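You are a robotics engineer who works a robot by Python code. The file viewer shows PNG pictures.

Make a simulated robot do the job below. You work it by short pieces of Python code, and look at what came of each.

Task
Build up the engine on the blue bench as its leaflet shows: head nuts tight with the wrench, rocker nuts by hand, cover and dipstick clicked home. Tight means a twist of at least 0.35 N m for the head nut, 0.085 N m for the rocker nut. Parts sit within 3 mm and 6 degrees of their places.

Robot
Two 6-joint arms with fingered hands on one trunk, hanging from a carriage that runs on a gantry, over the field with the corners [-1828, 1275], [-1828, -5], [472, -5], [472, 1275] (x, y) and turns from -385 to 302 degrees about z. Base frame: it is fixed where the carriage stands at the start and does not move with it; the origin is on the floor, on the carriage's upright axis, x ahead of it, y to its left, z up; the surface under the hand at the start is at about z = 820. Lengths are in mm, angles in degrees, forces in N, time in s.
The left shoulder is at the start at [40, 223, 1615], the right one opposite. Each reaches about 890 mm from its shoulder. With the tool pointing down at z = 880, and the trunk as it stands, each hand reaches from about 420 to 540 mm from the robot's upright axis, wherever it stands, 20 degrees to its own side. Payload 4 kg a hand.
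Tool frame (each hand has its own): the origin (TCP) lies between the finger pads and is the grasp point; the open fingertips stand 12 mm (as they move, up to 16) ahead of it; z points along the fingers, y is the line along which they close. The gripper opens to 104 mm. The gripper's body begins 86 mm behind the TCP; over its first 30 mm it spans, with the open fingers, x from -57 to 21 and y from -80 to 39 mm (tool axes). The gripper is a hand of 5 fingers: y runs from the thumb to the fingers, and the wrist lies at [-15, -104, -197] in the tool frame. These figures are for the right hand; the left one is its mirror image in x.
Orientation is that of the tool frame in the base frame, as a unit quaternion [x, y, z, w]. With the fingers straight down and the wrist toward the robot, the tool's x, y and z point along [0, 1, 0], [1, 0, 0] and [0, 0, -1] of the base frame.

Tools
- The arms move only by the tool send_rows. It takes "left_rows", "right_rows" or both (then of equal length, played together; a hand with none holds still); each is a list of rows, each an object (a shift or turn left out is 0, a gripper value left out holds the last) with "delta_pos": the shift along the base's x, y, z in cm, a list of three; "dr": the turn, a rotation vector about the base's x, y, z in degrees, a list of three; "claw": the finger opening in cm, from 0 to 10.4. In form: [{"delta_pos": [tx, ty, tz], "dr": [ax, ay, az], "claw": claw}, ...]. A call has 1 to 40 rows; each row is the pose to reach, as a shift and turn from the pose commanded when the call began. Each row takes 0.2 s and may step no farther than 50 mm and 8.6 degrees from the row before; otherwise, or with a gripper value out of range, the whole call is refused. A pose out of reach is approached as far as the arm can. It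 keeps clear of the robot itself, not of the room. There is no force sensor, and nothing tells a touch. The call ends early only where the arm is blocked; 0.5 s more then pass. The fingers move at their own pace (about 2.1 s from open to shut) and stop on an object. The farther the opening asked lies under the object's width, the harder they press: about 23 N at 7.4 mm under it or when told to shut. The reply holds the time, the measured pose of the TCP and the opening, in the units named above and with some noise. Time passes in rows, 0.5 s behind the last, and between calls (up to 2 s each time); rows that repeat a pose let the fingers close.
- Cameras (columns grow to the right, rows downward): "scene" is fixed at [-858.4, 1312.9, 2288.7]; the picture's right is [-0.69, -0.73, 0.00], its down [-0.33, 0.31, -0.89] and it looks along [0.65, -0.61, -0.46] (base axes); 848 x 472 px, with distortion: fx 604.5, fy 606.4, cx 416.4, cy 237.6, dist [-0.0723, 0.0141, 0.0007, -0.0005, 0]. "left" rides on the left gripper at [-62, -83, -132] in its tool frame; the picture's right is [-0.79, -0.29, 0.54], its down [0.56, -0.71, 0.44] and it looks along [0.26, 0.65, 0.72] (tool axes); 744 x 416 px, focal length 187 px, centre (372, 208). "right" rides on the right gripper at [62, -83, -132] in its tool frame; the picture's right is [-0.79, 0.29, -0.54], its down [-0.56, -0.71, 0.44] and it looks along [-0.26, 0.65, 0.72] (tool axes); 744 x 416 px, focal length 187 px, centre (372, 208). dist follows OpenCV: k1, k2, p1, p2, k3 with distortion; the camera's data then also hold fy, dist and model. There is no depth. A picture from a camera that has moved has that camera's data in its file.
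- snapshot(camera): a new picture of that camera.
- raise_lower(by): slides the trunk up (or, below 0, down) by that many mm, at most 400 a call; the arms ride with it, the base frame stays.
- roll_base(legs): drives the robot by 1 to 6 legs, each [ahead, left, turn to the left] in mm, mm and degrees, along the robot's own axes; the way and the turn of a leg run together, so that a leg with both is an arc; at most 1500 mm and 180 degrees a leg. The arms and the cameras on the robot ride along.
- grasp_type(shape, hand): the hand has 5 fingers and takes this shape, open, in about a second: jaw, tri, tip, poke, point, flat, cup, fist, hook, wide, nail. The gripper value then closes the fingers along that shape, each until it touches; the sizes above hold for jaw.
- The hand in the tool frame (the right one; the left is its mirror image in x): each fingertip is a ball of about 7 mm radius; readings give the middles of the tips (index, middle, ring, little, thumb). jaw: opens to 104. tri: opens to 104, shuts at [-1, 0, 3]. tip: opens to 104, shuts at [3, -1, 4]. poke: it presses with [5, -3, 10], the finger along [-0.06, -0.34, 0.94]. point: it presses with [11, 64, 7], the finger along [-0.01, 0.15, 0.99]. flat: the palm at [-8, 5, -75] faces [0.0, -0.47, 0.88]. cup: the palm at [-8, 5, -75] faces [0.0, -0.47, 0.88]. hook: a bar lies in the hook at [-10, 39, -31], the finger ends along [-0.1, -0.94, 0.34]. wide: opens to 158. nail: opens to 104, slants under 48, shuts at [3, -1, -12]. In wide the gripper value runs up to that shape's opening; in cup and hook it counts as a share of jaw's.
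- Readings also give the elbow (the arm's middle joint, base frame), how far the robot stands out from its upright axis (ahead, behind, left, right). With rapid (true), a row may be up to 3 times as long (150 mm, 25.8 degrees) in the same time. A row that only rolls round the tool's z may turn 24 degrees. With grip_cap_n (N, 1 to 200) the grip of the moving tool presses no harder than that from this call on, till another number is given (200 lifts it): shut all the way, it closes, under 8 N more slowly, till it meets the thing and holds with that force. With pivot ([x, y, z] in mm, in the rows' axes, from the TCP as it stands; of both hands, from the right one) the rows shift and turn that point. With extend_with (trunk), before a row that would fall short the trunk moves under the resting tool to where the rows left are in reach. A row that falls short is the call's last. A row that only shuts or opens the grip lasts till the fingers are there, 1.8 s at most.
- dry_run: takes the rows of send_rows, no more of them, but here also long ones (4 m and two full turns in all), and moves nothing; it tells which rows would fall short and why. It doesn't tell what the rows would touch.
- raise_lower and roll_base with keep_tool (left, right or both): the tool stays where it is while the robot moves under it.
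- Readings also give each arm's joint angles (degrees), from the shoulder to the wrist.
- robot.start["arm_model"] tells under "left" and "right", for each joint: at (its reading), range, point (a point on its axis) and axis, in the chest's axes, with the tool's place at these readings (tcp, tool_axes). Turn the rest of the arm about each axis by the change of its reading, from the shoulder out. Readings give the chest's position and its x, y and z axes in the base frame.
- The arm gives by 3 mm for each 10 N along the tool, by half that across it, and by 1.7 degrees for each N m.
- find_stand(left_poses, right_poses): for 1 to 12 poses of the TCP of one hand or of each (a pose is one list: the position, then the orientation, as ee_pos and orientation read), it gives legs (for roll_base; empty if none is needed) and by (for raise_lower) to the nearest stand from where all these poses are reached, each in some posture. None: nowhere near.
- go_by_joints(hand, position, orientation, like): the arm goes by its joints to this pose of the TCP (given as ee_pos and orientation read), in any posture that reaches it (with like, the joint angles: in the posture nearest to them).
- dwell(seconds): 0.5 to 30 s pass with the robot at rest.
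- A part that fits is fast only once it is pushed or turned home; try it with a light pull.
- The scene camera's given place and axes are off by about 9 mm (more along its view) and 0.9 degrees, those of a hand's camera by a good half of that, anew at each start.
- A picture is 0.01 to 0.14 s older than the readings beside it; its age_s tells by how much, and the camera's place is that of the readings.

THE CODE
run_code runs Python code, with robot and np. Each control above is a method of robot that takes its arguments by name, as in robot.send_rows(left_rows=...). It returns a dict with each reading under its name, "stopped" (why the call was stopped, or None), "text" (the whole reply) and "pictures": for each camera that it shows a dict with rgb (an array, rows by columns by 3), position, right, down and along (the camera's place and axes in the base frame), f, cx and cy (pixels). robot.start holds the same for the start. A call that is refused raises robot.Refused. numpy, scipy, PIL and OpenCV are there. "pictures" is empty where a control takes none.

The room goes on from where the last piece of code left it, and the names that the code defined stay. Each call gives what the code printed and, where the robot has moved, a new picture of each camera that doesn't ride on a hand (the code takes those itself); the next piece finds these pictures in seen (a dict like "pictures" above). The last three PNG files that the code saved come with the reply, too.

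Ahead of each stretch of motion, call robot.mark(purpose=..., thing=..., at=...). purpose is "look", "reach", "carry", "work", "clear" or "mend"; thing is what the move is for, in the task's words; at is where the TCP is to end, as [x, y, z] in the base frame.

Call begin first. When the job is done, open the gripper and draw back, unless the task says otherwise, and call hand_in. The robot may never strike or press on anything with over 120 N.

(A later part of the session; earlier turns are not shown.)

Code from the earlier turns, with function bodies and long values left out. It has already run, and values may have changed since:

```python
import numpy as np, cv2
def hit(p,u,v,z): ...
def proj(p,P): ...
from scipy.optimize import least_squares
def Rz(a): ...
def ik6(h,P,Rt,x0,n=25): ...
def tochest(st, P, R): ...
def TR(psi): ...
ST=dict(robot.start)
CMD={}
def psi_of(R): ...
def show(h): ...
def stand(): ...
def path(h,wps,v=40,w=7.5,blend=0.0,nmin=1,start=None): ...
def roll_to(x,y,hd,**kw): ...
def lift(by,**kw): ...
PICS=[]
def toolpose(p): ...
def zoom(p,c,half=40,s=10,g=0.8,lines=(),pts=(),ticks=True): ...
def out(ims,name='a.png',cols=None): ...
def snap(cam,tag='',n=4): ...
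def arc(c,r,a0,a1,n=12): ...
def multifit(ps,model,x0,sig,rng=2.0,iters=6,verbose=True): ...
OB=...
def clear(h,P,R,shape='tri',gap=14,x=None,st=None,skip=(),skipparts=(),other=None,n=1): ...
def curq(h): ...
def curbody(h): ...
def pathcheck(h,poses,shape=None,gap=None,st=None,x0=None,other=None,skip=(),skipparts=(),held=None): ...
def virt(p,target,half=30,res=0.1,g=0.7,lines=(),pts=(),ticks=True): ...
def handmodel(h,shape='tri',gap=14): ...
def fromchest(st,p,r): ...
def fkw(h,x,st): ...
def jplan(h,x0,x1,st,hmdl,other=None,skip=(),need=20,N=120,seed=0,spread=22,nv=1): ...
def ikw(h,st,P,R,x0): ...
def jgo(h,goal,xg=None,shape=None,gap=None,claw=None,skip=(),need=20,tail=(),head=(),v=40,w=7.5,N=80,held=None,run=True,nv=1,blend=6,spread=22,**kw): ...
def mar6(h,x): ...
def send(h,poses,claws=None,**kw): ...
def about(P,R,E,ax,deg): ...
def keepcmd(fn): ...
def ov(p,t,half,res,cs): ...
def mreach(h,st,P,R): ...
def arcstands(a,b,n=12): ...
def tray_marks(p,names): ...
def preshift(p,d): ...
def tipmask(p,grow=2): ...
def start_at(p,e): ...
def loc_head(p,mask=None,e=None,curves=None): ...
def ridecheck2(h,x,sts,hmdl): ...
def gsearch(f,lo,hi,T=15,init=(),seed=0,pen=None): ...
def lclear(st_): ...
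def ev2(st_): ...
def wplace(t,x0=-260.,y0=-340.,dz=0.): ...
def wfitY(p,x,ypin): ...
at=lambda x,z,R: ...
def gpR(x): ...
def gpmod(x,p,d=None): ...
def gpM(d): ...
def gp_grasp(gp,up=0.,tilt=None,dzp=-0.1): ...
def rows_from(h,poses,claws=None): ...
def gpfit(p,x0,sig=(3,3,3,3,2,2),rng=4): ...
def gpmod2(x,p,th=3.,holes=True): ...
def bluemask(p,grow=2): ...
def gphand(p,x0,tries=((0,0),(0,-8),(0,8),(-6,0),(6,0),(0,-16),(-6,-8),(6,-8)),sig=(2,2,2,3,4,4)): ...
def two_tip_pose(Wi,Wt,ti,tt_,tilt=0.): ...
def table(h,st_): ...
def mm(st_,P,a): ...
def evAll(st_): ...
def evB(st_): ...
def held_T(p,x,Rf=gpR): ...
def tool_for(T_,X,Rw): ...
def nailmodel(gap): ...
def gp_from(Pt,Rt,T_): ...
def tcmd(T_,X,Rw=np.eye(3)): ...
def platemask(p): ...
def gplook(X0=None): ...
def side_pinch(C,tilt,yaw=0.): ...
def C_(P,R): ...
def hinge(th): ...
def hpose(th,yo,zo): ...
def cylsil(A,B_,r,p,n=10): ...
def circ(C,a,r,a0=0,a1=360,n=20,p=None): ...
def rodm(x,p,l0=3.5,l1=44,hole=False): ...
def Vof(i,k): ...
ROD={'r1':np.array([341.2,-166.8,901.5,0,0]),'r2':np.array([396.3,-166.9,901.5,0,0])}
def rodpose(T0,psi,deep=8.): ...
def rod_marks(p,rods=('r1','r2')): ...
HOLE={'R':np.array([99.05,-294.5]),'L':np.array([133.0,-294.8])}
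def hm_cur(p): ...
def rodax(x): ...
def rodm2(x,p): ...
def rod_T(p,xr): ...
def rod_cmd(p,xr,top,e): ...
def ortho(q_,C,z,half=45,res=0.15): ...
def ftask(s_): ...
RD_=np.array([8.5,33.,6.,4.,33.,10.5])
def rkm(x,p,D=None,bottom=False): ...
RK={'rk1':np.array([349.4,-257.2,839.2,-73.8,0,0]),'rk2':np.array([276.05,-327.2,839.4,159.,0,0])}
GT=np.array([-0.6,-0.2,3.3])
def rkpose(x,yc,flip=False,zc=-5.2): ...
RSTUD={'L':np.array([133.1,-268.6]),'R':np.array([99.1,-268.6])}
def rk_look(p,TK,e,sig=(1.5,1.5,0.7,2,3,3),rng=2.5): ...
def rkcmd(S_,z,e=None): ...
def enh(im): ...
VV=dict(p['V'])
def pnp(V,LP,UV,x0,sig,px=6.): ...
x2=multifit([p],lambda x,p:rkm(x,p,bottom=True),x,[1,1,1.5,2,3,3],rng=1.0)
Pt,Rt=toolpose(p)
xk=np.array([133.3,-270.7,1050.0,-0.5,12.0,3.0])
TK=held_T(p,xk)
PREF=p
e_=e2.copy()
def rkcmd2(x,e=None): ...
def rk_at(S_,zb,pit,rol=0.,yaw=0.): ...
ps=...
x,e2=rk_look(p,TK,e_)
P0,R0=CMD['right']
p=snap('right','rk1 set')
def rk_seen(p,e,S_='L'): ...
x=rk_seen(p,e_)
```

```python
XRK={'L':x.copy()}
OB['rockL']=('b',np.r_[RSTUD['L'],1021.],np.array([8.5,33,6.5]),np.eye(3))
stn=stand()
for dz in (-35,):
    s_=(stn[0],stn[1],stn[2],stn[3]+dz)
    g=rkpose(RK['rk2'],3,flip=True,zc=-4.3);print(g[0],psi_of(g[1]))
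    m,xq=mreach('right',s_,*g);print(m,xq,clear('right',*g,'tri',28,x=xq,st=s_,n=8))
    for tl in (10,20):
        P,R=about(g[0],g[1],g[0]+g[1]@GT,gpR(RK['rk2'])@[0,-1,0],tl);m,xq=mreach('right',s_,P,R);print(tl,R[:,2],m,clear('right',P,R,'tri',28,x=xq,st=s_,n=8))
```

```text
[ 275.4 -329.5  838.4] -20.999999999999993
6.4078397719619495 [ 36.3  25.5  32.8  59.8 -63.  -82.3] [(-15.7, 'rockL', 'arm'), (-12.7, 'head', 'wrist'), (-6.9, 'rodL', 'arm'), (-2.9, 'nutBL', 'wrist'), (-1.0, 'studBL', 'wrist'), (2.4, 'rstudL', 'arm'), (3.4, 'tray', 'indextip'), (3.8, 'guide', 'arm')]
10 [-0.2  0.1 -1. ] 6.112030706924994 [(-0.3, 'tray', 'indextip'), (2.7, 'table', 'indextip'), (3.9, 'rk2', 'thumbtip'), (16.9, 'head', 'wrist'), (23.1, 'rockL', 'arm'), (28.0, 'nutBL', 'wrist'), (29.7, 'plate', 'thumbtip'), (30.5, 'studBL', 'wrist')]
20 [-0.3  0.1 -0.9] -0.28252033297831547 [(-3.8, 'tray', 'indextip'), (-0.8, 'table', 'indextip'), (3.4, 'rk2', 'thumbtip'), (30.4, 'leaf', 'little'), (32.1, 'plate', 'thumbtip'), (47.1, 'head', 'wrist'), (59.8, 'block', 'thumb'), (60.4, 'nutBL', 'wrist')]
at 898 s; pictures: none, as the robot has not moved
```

```python
print([ (j['range']) for j in robot.start['arm_model']['right']['joints']] if 'joints' in robot.start['arm_model']['right'] else robot.start['arm_model']['right'])
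g2=rkpose(RK['rk2'],-4,zc=-4.3);print(g2[0],psi_of(g2[1]))
def f_both(s_):
    r=[mreach('right',s_,g2[0],g2[1]),mreach('right',s_,g2[0]+[0,0,50],g2[1]),mm(s_,(99,-273,1040),0),mm(s_,(99,-273,1068),0)];return [a for a,_ in r],[b for _,b in r]
res=gsearch(f_both,[100,-5,-150,1330],[470,420,-40,1620],T=25,init=[stn])
def f_pick(s_):
    r=[mreach('right',s_,g2[0],g2[1]),mreach('right',s_,g2[0]+[0,0,80],g2[1])];return [min(a,18) for a,_ in r],[b for _,b in r]
res2=gsearch(f_pick,[250,-5,-150,1400],[470,420,-60,1520],T=15,pen=lambda s_:0.02*np.hypot(s_[0]-stn[0],s_[1]-stn[1])+0.1*abs(s_[2]-stn[2])+0.03*abs(s_[3]-stn[3]))
```

```text
{'at': [-46.78, 66.31, 0.0, 119.91, 10.54, -32.86, 57.3], 'range': [[-66.0, 170.0], [-23.0, 147.0], [0.0, 0.0], [2.0, 144.0], [-164.0, 164.0], [-115.0, 115.0], [-172.0, 172.0]], 'point': [[40.0, -152.3, 0.0], [40.0, -223.0, 0.0], [9.8, -317.5, -28.4], [-40.0, -538.1, -116.7], [35.7, -517.0, -183.8], [233.1, -454.9, -256.0], [266.2, -454.9, -299.9]], 'axis': [[0.0, -1.0, 0.0], [-0.6848, 0.0, 0.7288], [0.0, 0.0, 0.0], [0.6673, -0.4018, 0.6271], [0.7396, 0.4567, -0.4944], [0.6721, -0.5402, 0.5064], [0.6018, 0.0001, -0.7986]], 'slides': [False, False, False, False, False, False, False], 'tcp': [337.5, -439.9, -453.2], 'tool_axes': [[-0.0002, 1.0, 0.0], [1.0, 0.0002, 0.0], [0.0, 0.0, -1.0]]}
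[ 277.1 -324.   838.4] 159.0
605 6.8 [ 470.  132.  -72. 1538.] [ 7.  7. 30. 16.] [[19, -4, 34, -31, -81, 144], [12, -5, 54, -32, -93, 137], [-36, 76, 100, 116, -47, -90], [-50, 96, 100, 147, -35, -108]]
605 6.7 [ 465.  147.  -71. 1530.] [ 7.  8. 30. 10.] [[21, -4, 33, -30, -82, 144], [14, -4, 54, -31, -94, 137], [-36, 77, 100, 117, -47, -89], [-51, 100, 98, 154, -35, -112]]
1379 5.3 [ 470.  190.  -66. 1501.] [10. 10.] [[21, 2, 40, -24, -88, 141], [14, 2, 65, -24, -105, 133]]
1379 5.2 [ 470.  182.  -70. 1493.] [10. 10.] [[21, -1, 40, -28, -89, 139], [15, -1, 65, -29, -105, 131]]
at 898 s; pictures: none, as the robot has not moved
```

```python
for s_ in ((470,190,-66,1501),(470,160,-68,1515),(470,132,-72,1538)):
    print(s_,[round(float(a)) for a in f_both(s_)[0]],f_both(s_)[1][3].round())
    for k,P in (('blk1',(423,-280.6,842)),('blk2',(284.5,-201,842)),('nL',(133,-268.6,1045)),('nR',(99,-268.6,1045))): print('  ',k,[(a,round(float(mm(s_,P,a)[0]))) for a in range(-240,46,15)])
```

```text
(470, 190, -66, 1501) [10, 14, -1, -7] [ -53.  104.   91.  164.  -36. -115.]
   blk1 [(-240, -7), (-225, -1), (-210, 1), (-195, -1), (-180, -2), (-165, -3), (-150, -3), (-135, -2), (-120, -1), (-105, 0), (-90, 2), (-75, 5), (-60, 8), (-45, 12), (-30, 16), (-15, 18), (0, 20), (15, 20), (30, 19), (45, 16)]
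   blk2 [(-240, -1), (-225, 10), (-210, 8), (-195, 7), (-180, 5), (-165, 5), (-150, 6), (-135, 7), (-120, 9), (-105, 12), (-90, 15), (-75, 17), (-60, 19), (-45, 24), (-30, 30), (-15, 36), (0, 35), (15, 33), (30, 31), (45, 22)]
   nL [(-240, -26), (-225, -23), (-210, -18), (-195, -10), (-180, -1), (-165, 8), (-150, 19), (-135, 21), (-120, 20), (-105, -5), (-90, -9), (-75, -10), (-60, -9), (-45, -13), (-30, -8), (-15, -13), (0, -2), (15, 29), (30, 38), (45, 25)]
   nR [(-240, -20), (-225, -17), (-210, -13), (-195, -6), (-180, 3), (-165, 12), (-150, 23), (-135, 20), (-120, -5), (-105, -12), (-90, -14), (-75, -11), (-60, -12), (-45, -14), (-30, -24), (-15, -22), (0, -3), (15, 25), (30, 36), (45, 26)]
(470, 160, -68, 1515) [11, 11, 1, -5] [ -56.  104.   94.  164.  -33. -118.]
   blk1 [(-240, -8), (-225, 0), (-210, -2), (-195, -4), (-180, -5), (-165, -5), (-150, -5), (-135, -5), (-120, -3), (-105, -2), (-90, 0), (-75, 2), (-60, 5), (-45, 9), (-30, 12), (-15, 15), (0, 16), (15, 17), (30, 16), (45, 14)]
   blk2 [(-240, 0), (-225, 8), (-210, 6), (-195, 4), (-180, 3), (-165, 3), (-150, 3), (-135, 5), (-120, 7), (-105, 10), (-90, 12), (-75, 13), (-60, 17), (-45, 23), (-30, 29), (-15, 32), (0, 33), (15, 32), (30, 31), (45, 23)]
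   nL [(-240, -25), (-225, -23), (-210, -16), (-195, -7), (-180, 2), (-165, 11), (-150, 21), (-135, 21), (-120, 20), (-105, 12), (-90, -5), (-75, -6), (-60, -6), (-45, -10), (-30, -7), (-15, -22), (0, -2), (15, 29), (30, 40), (45, 26)]
   nR [(-240, -20), (-225, -17), (-210, -12), (-195, -5), (-180, 4), (-165, 14), (-150, 23), (-135, 22), (-120, 10), (-105, -9), (-90, -11), (-75, -8), (-60, -11), (-45, -12), (-30, -8), (-15, -20), (0, -1), (15, 25), (30, 38), (45, 28)]
(470, 132, -72, 1538) [7, 7, 30, 16] [ -50.   96.  100.  147.  -35. -108.]
   blk1 [(-240, -7), (-225, -2), (-210, -6), (-195, -6), (-180, -7), (-165, -8), (-150, -7), (-135, -7), (-120, -5), (-105, -4), (-90, -2), (-75, -1), (-60, 2), (-45, 5), (-30, 9), (-15, 11), (0, 12), (15, 12), (30, 11), (45, 10)]
   blk2 [(-240, 1), (-225, 4), (-210, 2), (-195, 1), (-180, 0), (-165, 0), (-150, 1), (-135, 3), (-120, 5), (-105, 7), (-90, 9), (-75, 10), (-60, 16), (-45, 21), (-30, 25), (-15, 27), (0, 28), (15, 27), (30, 25), (45, 23)]
   nL [(-240, -23), (-225, -18), (-210, -10), (-195, -2), (-180, 7), (-165, 17), (-150, 27), (-135, 24), (-120, 23), (-105, 23), (-90, 16), (-75, 11), (-60, -2), (-45, -13), (-30, -19), (-15, 9), (0, 30), (15, 40), (30, 33), (45, 18)]
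   nR [(-240, -19), (-225, -16), (-210, -9), (-195, 0), (-180, 8), (-165, 18), (-150, 27), (-135, 25), (-120, 22), (-105, 15), (-90, 5), (-75, -6), (-60, -5), (-45, -5), (-30, -17), (-15, 12), (0, 26), (15, 37), (30, 35), (45, 20)]
at 898 s; pictures: none, as the robot has not moved
```

```python
def psirange(s_,P,lo=-225,hi=45,step=15,need=5,p0=-90):
    m,x0=mm(s_,P,p0)
    if m<need: return (p0,p0),0
    o=[];wj=0
    for sg,lim in ((-1,lo),(1,hi)):
        a=p0;xq=x0
        while a!=lim:
            pc,rc=tochest(s_,np.array(P,float),TR(a+sg*step));x2,e=ik6('right',pc,rc,xq,30)
            if e>0.5 or min(mar6('right',x2),(x2[2]-20)/2,-x2[4]-15)<need or np.abs(x2-xq).max()>2.2*step: break
            wj=max(wj,np.abs(x2-xq).max());a+=sg*step;xq=x2
        o.append(a)
    return tuple(o),round(wj)
for s_ in [stn,(462,348,-66,1501),(470,300,-66,1501),(470,348,-75,1501),(470,348,-55,1501),(470,400,-66,1501),(470,400,-66,1457),(400,348,-66,1501),(400,400,-75,1480),(470,300,-80,1501),(470,300,-80,1540),(470,348,-90,1501)]:
    print(np.round(s_),psirange(s_,(133,-268.6,1046)),psirange(s_,(99,-268.6,1046)),[round(float(mm(s_,P,a)[0])) for P,a in (((99,-273,1040),0),((99,-273,1068),0),((423,-280.6,842),-50),((284.5,-201,842),-10))])
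```

```text
[ 463.  349.  -66. 1457.] ((-165, 15), 32) ((-165, -90), 17) [22, 24, 17, 26]
[ 462  348  -66 1501] ((-180, 30), 27) ((-195, 15), 30) [18, 21, 14, 19]
[ 470  300  -66 1501] ((-180, -60), 24) ((-180, -90), 18) [26, 28, 16, 26]
[ 470  348  -75 1501] ((-225, 15), 20) ((-225, 0), 21) [9, 14, 4, 12]
[ 470  348  -55 1501] ((-90, -90), 0) ((-90, -90), 0) [20, 22, 21, 24]
[ 470  400  -66 1501] ((-210, 0), 24) ((-210, -15), 26) [-7, -1, -1, 1]
[ 470  400  -66 1457] ((-195, 0), 24) ((-210, 0), 26) [0, 10, 12, 17]
[ 400  348  -66 1501] ((-180, 30), 22) ((-180, 30), 25) [24, 27, 10, 20]
[ 400  400  -75 1480] ((-195, 0), 20) ((-195, -15), 19) [-1, 7, -8, 0]
[ 470  300  -80 1501] ((-195, 15), 18) ((-195, 15), 20) [17, 15, 5, 19]
[ 470  300  -80 1540] ((-225, 15), 19) ((-225, 15), 20) [14, 18, -1, 8]
[ 470  348  -90 1501] ((-180, -15), 20) ((-180, -30), 19) [-7, -6, -11, -5]
at 898 s; pictures: none, as the robot has not moved
```

```python
S1=(470.,190.,stn[2],1501.);S2=(stn[0],stn[1],stn[2],1501.)
g2=rkpose(RK['rk2'],-4,zc=-4.3)
m,xg=mreach('right',S1,*g2);print(m,xg,clear('right',*g2,'tri',28,x=xg,st=S1,n=5))
hov=(g2[0]+[0,0,48],g2[1]);xh_=ikw('right',S1,*hov,xg);print(xh_)
print(ridecheck2('right',xh_,arcstands(S2,S1),handmodel('right','tri',32)))
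xl=curq('left');print([lclear(s_) for s_ in (S1,S2)])
goal=fromchest(S2,*tochest(S1,*hov));print(goal[0],psi_of(goal[1]))
A=jplan('right',curq('right'),xh_,S2,handmodel('right','tri',32),other=curbody('left'),need=25,N=80,nv=1)
print(A['worst']);print(np.round([np.r_[fkw('right',x_,S2)[0],psi_of(fkw('right',x_,S2)[1]),np.degrees(np.arccos(-fkw('right',x_,S2)[1][2,2]))] for x_ in A['X'][::max(1,len(A['X'])//10)]]))
```

```text
10.024544404010726 [ 20.5   1.9  40.  -24.  -88.1 140.5] [(3.4, 'tray', 'middletip'), (4.3, 'rk2', 'thumbtip'), (6.4, 'table', 'indextip'), (26.4, 'plate', 'index'), (40.8, 'leaf', 'camera')]
[ 15.7   2.2  56.9 -24.  -99.1 135.6]
(27.4, 'holder', 'thumbtip')
[(452.8, 'table', 'thumbtip'), (488.4, 'table', 'indextip')]
[ 270.4 -165.4  886.4] 159.0
(2.3999999999999986, (27.4, 'holder', 'thumbtip'), 23)
[[ 137. -278. 1115.    1.   13.]
 [ 145. -297. 1091.  -19.    3.]
 [ 165. -310. 1069.  -40.    7.]
 [ 192. -318. 1048.  -61.   17.]
 [ 223. -321. 1027.  -82.   24.]
 [ 251. -318. 1004. -105.   29.]
 [ 273. -307.  980. -127.   31.]
 [ 287. -286.  953. -149.   28.]
 [ 291. -255.  926. -169.   22.]
 [ 284. -213.  902.  173.   12.]]
at 898 s; pictures: none, as the robot has not moved
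```

```python
robot.mark(purpose='reach',thing='rocker',at=list(map(float,g2[0])))
keepcmd(lambda:lift(1501-stand()[3]))
e_=np.array([2.,2.5,3.])
goal=fromchest(stand(),*tochest(S1,*C_(*hov)))
jgo('right',goal,xg=xh_,shape='tri',gap=32,need=22,v=48,w=7.7)
keepcmd(lambda:roll_to(*S1[:3]));show('right')
p=snap('right','rk2 hover');start_at(p,e_)
cs=rkm(RK['rk2'],p)+tray_marks(p,['blk1','blk2'])
out([ov(p,RK['rk2'][:3],55,0.12,cs),cv2.resize(p['rgb'],(1639,916))[:,360:1276]])
```

```text
stand [ 462.6  348.1  -66.1 1498.7]
plan (2.0, (22.0, 'holder', 'thumbtip'), 23) {'margin': 14.0, 'clear': (22.0, 'holder', 'thumbtip', 28), 'jump': 8, 'n': 29, 'x': array([ 16.7,   2.5,  54.8, -23.4, -98.6, 136.2])}
right t 905.0 P [ 268.9 -165.3  886.5] err [1.2 3.1 5.4] rerr [-0.  -0.1  0.6] psi 159.0 tilt 0.3 gap 32.6 q [ 15.7   2.3  57.4 -23.9 -99.7 135.3]
stand [ 471.6  189.8  -66.1 1499.6]
right t 906.6 P [ 277.3 -325.2  886.5] err [0.6 1.6 4.5] rerr [-0.1 -0.2  0.9] psi 159.2 tilt 0.2 gap 32.6 q [ 15.7   2.2  57.3 -23.9 -99.7 135.2]
at 907 s; pictures: scene, a.png
```

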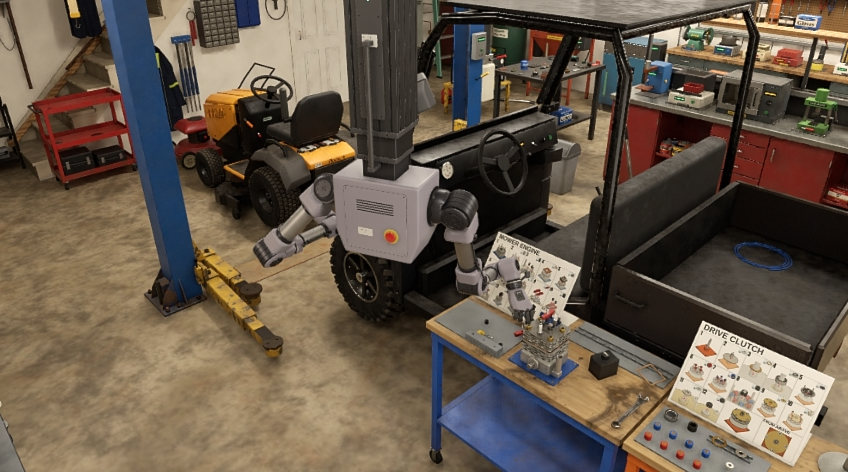

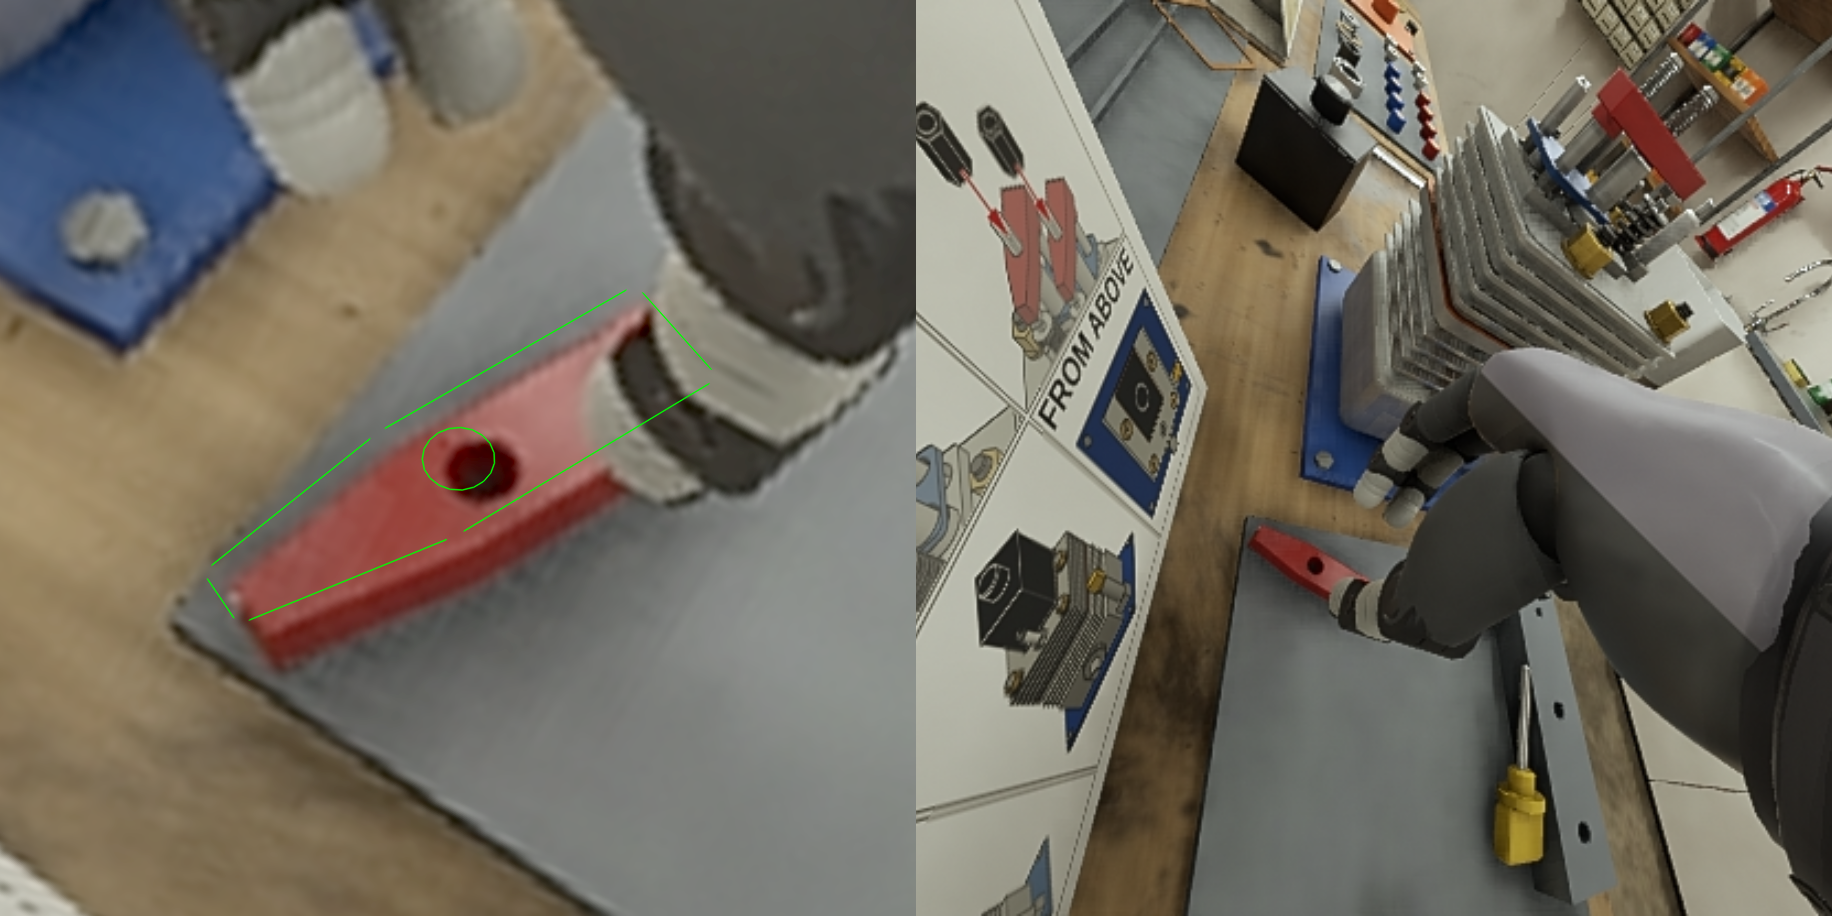

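```python
X_=hit(p['V'],481,471,839.4);preshift(p,RK['rk2'][:3]-X_)
cs=rkm(RK['rk2'],p)+[(arc(np.r_[ROD[k][:2],847],4.9,0,360,20),0) for k in ROD]
Pt,Rt=loc_head(p,curves=cs);e_=Pt-p['cmd'][0]
xl_=np.r_[RSTUD['L'],1026.7,0,0,0]
ln=[xl_[:3]+np.array([(8.5,-33,-t),(8.5,6,-t),(4,33,-t)]) for t in (0,10)]+[c for c,_ in cylsil(np.r_[RSTUD['L'],995],np.r_[RSTUD['L'],1016.7],6.6,p)+cylsil(np.r_[RSTUD['L'],1028],np.r_[RSTUD['L'],1043.7],3.9,p)+cylsil(np.r_[HOLE['R'],995],np.r_[HOLE['R'],1017],3.7,p)]
out([ov(p,RK['rk2'][:3],45,0.1,cs),virt(p,(133,-270,1012),half=45,res=0.1,lines=ln)])
out([virt(p,(133,-270,1012),half=45,res=0.09)],'b.png')
```

```text
fit [ 0.07 -0.12  0.14  0.01  0.01 -0.  ] sd [0.38 0.26 0.42 0.08 0.09 0.05] n 78 / 90 med 0.19
tool by camera [ 276.3 -325.8  887.3] minus reading [-1.  -0.6  0.8] minus cmd [-0.4  1.   5.3]
at 907 s; pictures: a.png, b.png
```

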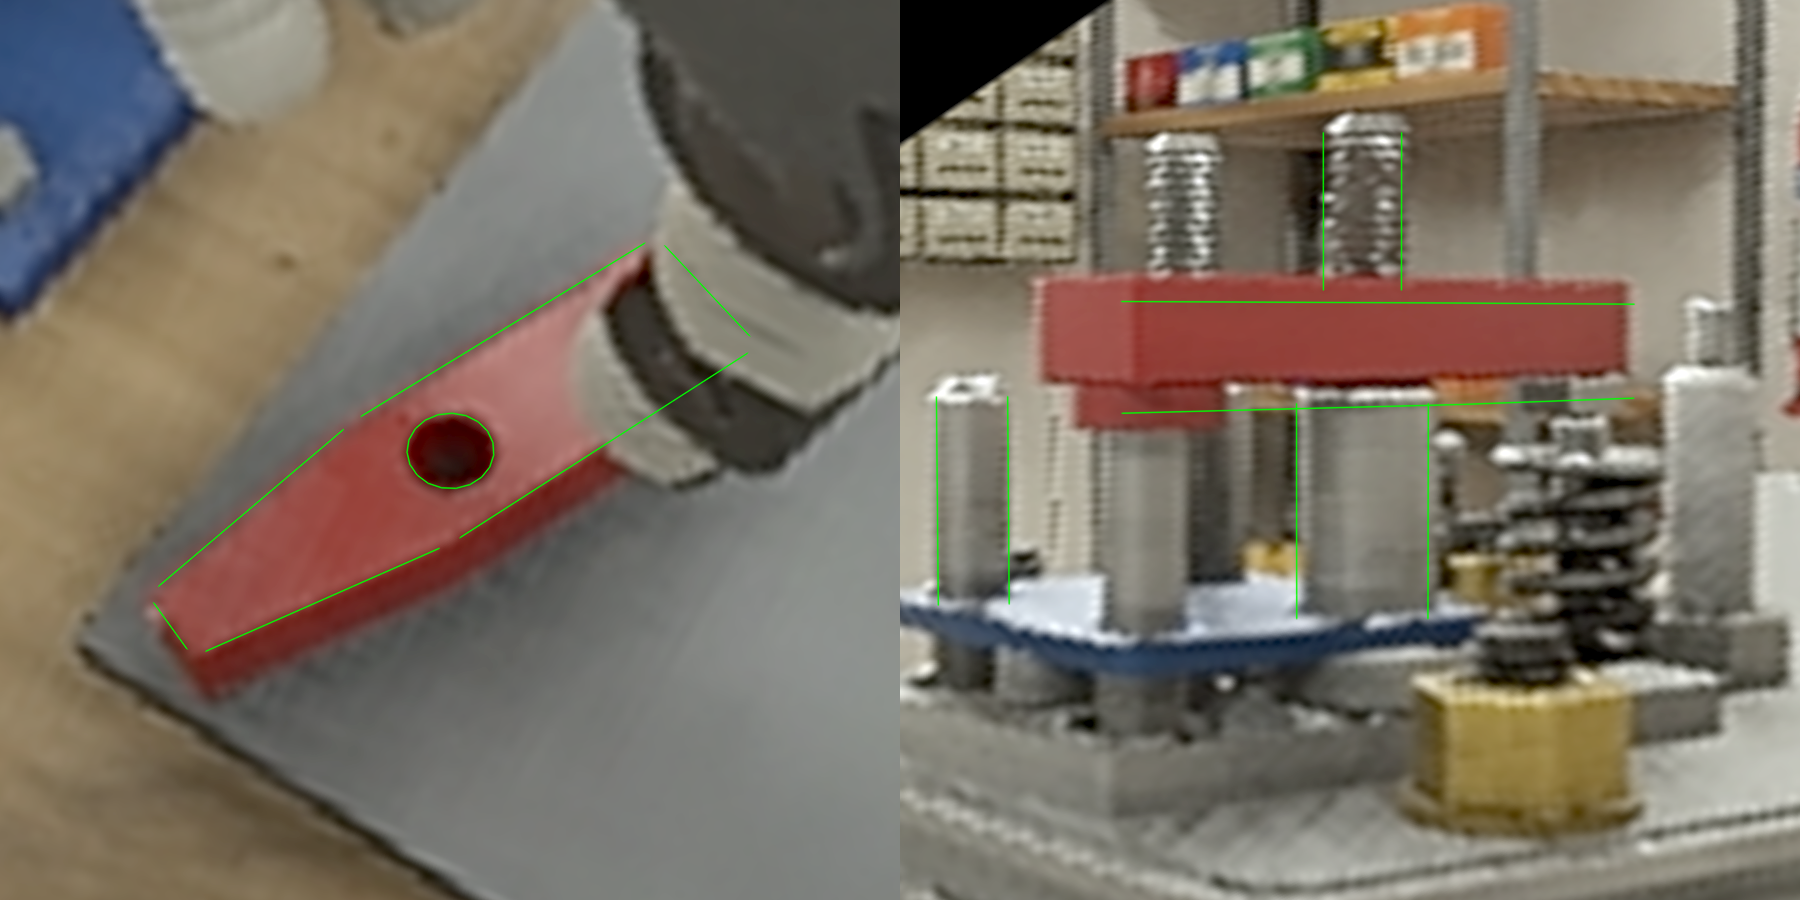

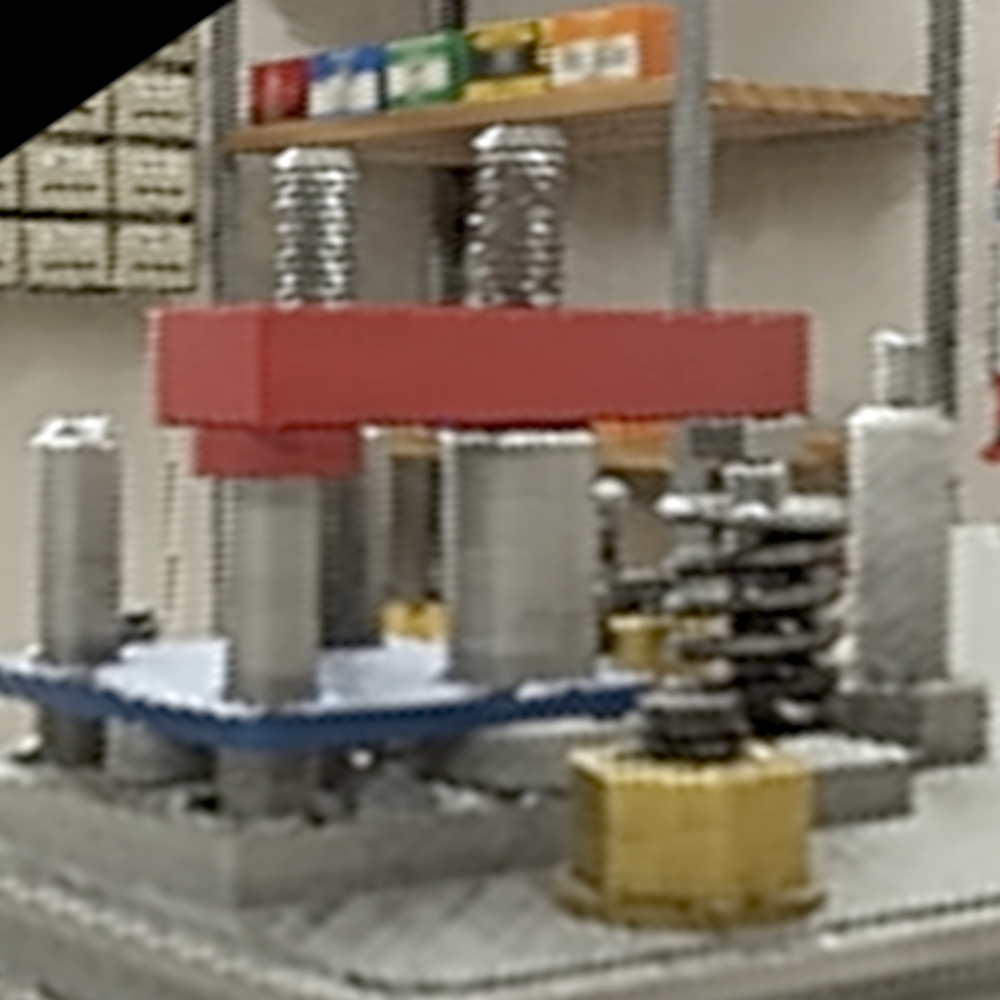

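```python
d_=RK['rk2'][:3]-p['position'];d_=d_/d_[2]
e_=e_+d_*(-1.0);print(e_)
g2=rkpose(RK['rk2'],-4,zc=-4.3)
ps=path('right',[C_(*g2)],v=16);print(pathcheck('right',ps,'tri',28,skip=('tray','table')))
send('right',ps,[28]*len(ps))
send('right',[CMD['right']]*2,[0,0],grip_cap_n=6);show('right')
p=snap('right','rk2 grip');start_at(p,e_);print(p['tips'])
p['mask']=tipmask(p)
x=multifit([p],lambda x,p:rkm(x,p,bottom=True),RK['rk2'],[2,2,0.7,2,0.7,1],rng=3,verbose=False);x=multifit([p],lambda x,p:rkm(x,p,bottom=True),x,[2,2,0.7,2,0.7,1],rng=1.2)
Pt,Rt=toolpose(p);TK=held_T(p,x);print(TK[0],((Pt+p['tips'][[0,1,4]]@Rt.T-x[:3])@gpR(x)).round(1))
out([ov(p,RK['rk2'][:3],45,0.1,rkm(x,p,bottom=True))])
```

```text
[-0.7  1.5  4.3]
{'margin': 13.6, 'clear': (3.9, 'rk2', 'middletip', 4), 'jump': 5, 'n': 5, 'x': array([ 21.9,   2.1,  37.3, -23.6, -87.2, 141.3])}
right t 910.2 P [ 280.  -321.7  838.2] err [2.2 3.7 4.1] rerr [-0.1 -0.2  0.9] psi 159.2 tilt 0.2 gap 13.7 q [ 19.9   1.8  41.6 -24.  -89.2 140. ]
[[  7.3  14.3   3.4]
 [ -9.1  12.8   3.2]
 [-26.2  -6.9 -58.8]
 [-41.8  -8.5 -65.9]
 [  0.8 -14.3   3.1]]
fit [ 275.93 -327.53  839.39  156.97    0.11    0.44] sd [0.5  0.34 0.67 1.05 0.68 0.86] med [0.2]
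[ 3.7 -0.2 -1. ] [[ 14.4   4.   -4.3]
 [ 13.5 -12.4  -4. ]
 [-13.9  -3.5  -4.2]]
at 910 s; pictures: scene, a.png
```

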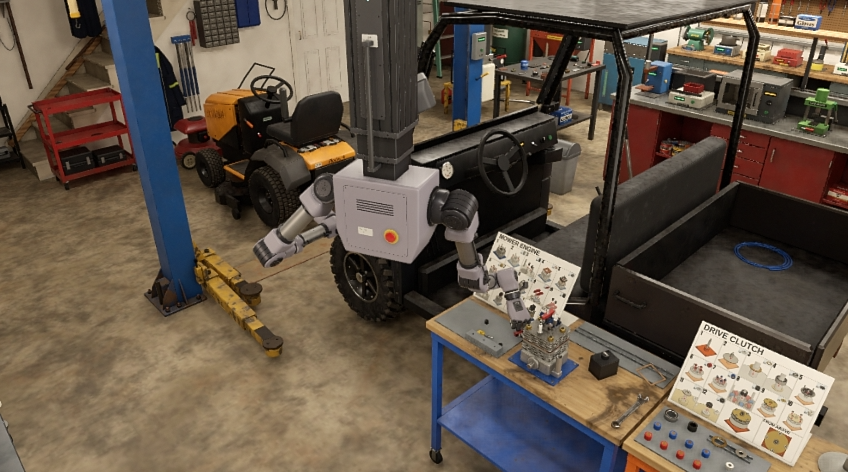

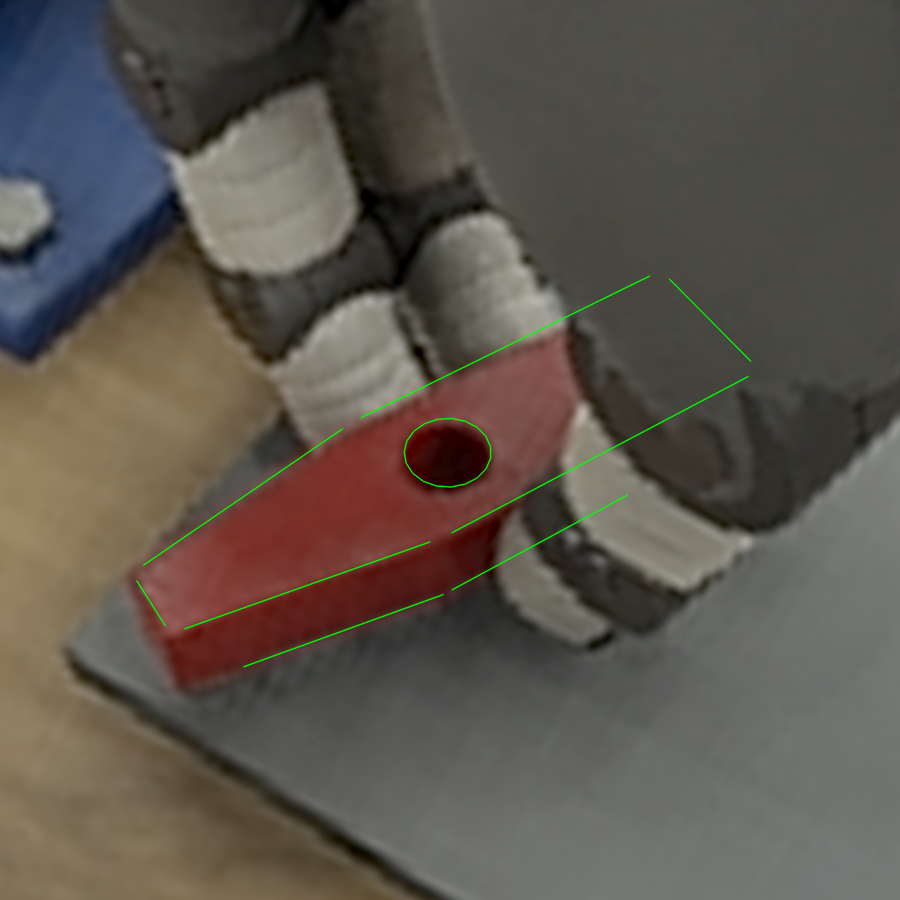

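```python
OB.pop('rk2',None);OB['rockL']=('b',np.r_[RSTUD['L'],1021.],np.array([8.5,33,6.5]),np.eye(3))
P0,R0=CMD['right'];S2=(462.,348.,stand()[2],stand()[3])
up_=(P0+[0,0,70],R0);xu=ikw('right',stand(),*up_,curq('right'));st0=fromchest(S2,*tochest(stand(),*up_));print(st0[0])
e_=np.array([1.8,3.0,3.0]);gh=tcmd(TK,np.r_[RSTUD['R'],1059.5])
heldrk=np.array([np.r_[TK[0]+TK[1]@[0,y,-6],8.5] for y in np.arange(-27,28,6)])
def carry2(st0,m1,m2):
    return path('right',[(np.array(m1,float),Rz(60)@st0[1]),(np.array(m2,float),Rz(130)@st0[1]),(gh[0]+[40,0,16],Rz(-12)@gh[1]),(gh[0]+[0,0,11],gh[1]),gh],v=35,w=7.7,blend=8,start=st0)
for m1,m2 in (((270,-215,975),(230,-255,1062)),((265,-230,990),(215,-265,1070))):
    ps=carry2(st0,m1,m2);print(pathcheck('right',ps[:-2],'tri',17,st=S2,x0=xu,held=heldrk))
```

```text
[ 268.2 -166.8  904.1]
{'margin': 12.7, 'clear': (13.7, 'rstudL', 'held', 25), 'jump': 14, 'n': 26, 'x': array([ 13.8,  54.7,  69.4,  89. , -83.5, -79.1])}
{'margin': 12.6, 'clear': (13.7, 'rstudL', 'held', 25), 'jump': 14, 'n': 26, 'x': array([ 13.8,  54.7,  69.4,  89. , -83.5, -79.1])}
at 910 s; pictures: none, as the robot has not moved
```

```python
robot.mark(purpose='carry',thing='rocker',at=list(map(float,gh[0]+e_-[0,0,18])))
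send('right',path('right',[up_],v=22))
keepcmd(lambda:roll_to(*S2[:3]));show('right')
assert ST['right_finger_gap']>9
ps=carry2(CMD['right'],(270,-215,975),(230,-255,1062));c=pathcheck('right',ps[:-2],'tri',17,held=heldrk);print(c);assert c['margin']>5
send('right',ps);show('right')
p=snap('right','rk2 over stud');print(p['tips'])
x,e_=rk_look(p,TK,e_)
out([ov(p,(99,-266,1045),42,0.09,rkm(x,p,bottom=True)+hm_cur(p)),virt(p,(99,-266,1045),half=42,res=0.09)])
```

```text
stand [ 462.1  347.5  -66.1 1498.7]
right t 913.4 P [ 271.2 -162.4  908.4] err [2.9 4.9 5.1] rerr [-0.1 -0.2  0.8] psi 159.2 tilt 0.2 gap 12.3 q [  14.2    2.1   63.7  -24.4 -104.2  133.3]
{'margin': 12.7, 'clear': (13.7, 'rstudL', 'held', 25), 'jump': 14, 'n': 26, 'x': array([ 13.6,  54.9,  69.7,  89.3, -83.4, -79. ])}
right t 919.6 P [  99.5 -270.4 1059.3] err [1.9 4.9 3.8] rerr [-0.2 -0.1  0.7] psi 2.1 tilt 0.6 gap 12.9 q [ 19.   53.   60.8  86.5 -90.8 -91. ]
[[  7.3  14.3   3.4]
 [-10.4  12.    4. ]
 [-27.1  -5.  -66.2]
 [-43.2  -7.6 -70.4]
 [  0.4 -14.3   3.1]]
fit [ 0.18  0.01 -0.36  0.01  0.03 -0.09] sd [0.28 0.34 0.28 0.08 0.08 0.06] n 164 / 216 med 0.2
tool by camera [ 100.2 -269.7 1060.3] minus reading [0.7 0.7 1. ] minus cmd [2.6 5.6 4.8]
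expected [  99.9 -266.  1061.3   -0.3    0.1    0.1]
fit [  97.93 -264.28 1061.04   -2.86    2.89   -3.06] sd [0.61 0.33 0.67 1.5  2.24 1.96] med [0.11]
at 920 s; pictures: scene, a.png
```

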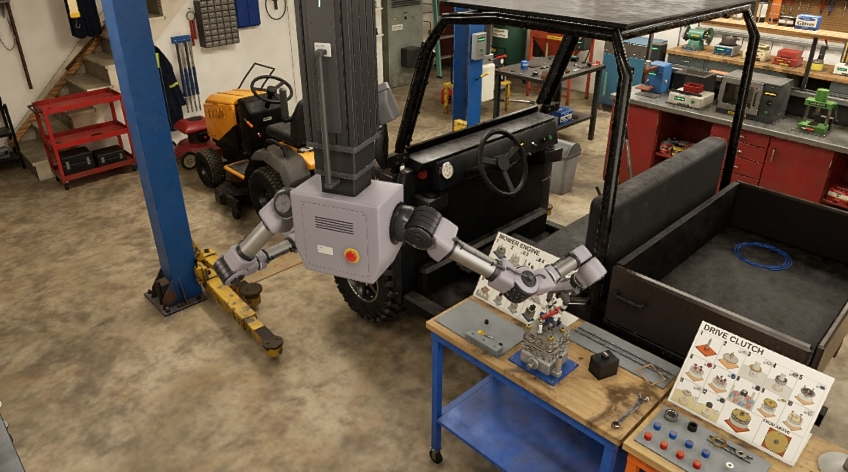

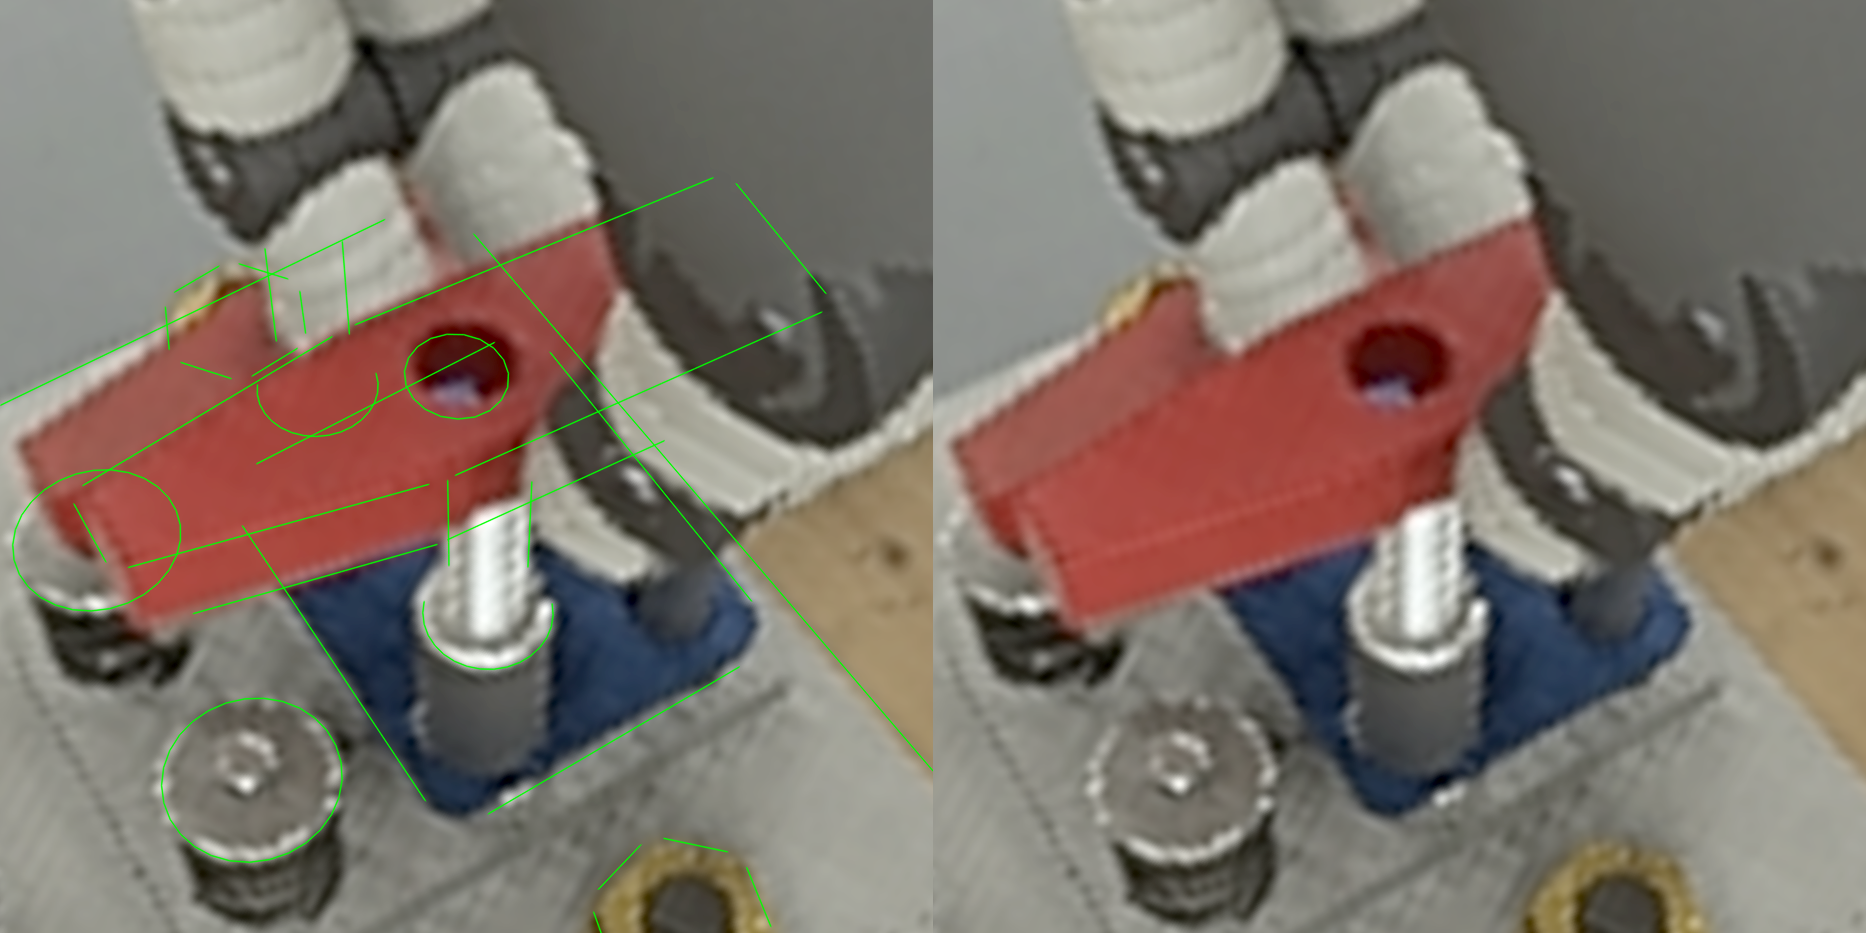

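```python
def hidden(P,p,boxes):
    """which points are hidden by boxes (centre, half, R) seen from p"""
    o=p['position'];hid=np.zeros(len(P),bool)
    for C,hf,R in boxes:
        a=(o-C)@R;d=(P-o)@R
        with np.errstate(divide='ignore',invalid='ignore'):
            t0=(-hf-a)/d;t1=(hf-a)/d
        lo=np.minimum(t0,t1).max(1);hi=np.maximum(t0,t1).min(1);hid|=(lo<hi)&(lo<0.995)&(hi>0)
    return hid
def viscut(cs,p,boxes):
    o=[]
    for c,s in cs:
        k=~hidden(c,p,boxes);idx=np.split(np.arange(len(c)),np.where(np.diff(k.astype(int))!=0)[0]+1)
        o+=[(c[i],s) for i in idx if k[i[0]] and len(i)>=3]
    return o
def rkbox(x): return [(x[:3]+gpR(x)@[0,-12,-5],np.array([9.7,22.5,6]),gpR(x)),(x[:3]+gpR(x)@[0,21,-5],np.array([8,13,6]),gpR(x))]
XRK['L']=np.r_[RSTUD['L'],1027.3,0.5,0,0]
def hm3(p,extra=()):
    cs=hm_cur(p)
    for k in 'LR': cs+=cylsil(np.r_[RSTUD[k],996],np.r_[RSTUD[k],1015],6.6,p,8)
    bx=sum([rkbox(x_) for x_ in XRK.values()],[])+list(extra)
    cs=viscut(cs,p,bx)
    for x_ in XRK.values(): cs+=viscut([c for c in rkm(x_,p)[:6]],p,list(extra)) if USE_RK else []
    return cs
USE_RK=False
x0=gp_from(*toolpose(p),TK)
for e0 in ([2.6,5.6,4.8],[2,4.6,3.8],[2.5,4.5,3.]):
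    start_at(p,np.array(e0));Pt,Rt=loc_head(p,curves=hm3(p,rkbox(x0)))
e_=Pt-p['cmd'][0];x0=gp_from(Pt,Rt,TK);print(x0)
pg=[q_ for q_ in PICS if q_.get('tag')=='rk2 grip'][-1]
c=proj(p,x0[:3]+[0,8,-3])[0]
out([ov(p,(99,-266,1030),42,0.09,hm3(p,rkbox(x0))+rkm(x0,p,bottom=True))],'a.png')
out([zoom(pg,c,half=36,s=12),zoom(p,c,half=36,s=12)],'b.png')
```

```text
fit [ 0.18  0.06 -0.12  0.02  0.04 -0.09] sd [0.27 0.34 0.28 0.08 0.08 0.06] n 190 / 240 med 0.2
tool by camera [  99.9 -269.7 1060.7] minus reading [0.4 0.7 1.4] minus cmd [2.3 5.7 5.2]
fit [ 0.14  0.06 -0.14 -0.    0.04 -0.04] sd [0.28 0.34 0.27 0.08 0.08 0.06] n 189 / 238 med 0.19
tool by camera [  99.9 -269.6 1060.8] minus reading [0.4 0.8 1.5] minus cmd [2.3 5.7 5.3]
fit [ 0.14  0.04 -0.17  0.01  0.03 -0.05] sd [0.28 0.34 0.28 0.08 0.08 0.06] n 187 / 238 med 0.22
tool by camera [  99.9 -269.6 1060.8] minus reading [0.4 0.8 1.5] minus cmd [2.3 5.7 5.3]
[  99.6 -265.9 1061.8   -0.7    0.1    0.2]
at 920 s; pictures: a.png, b.png
```

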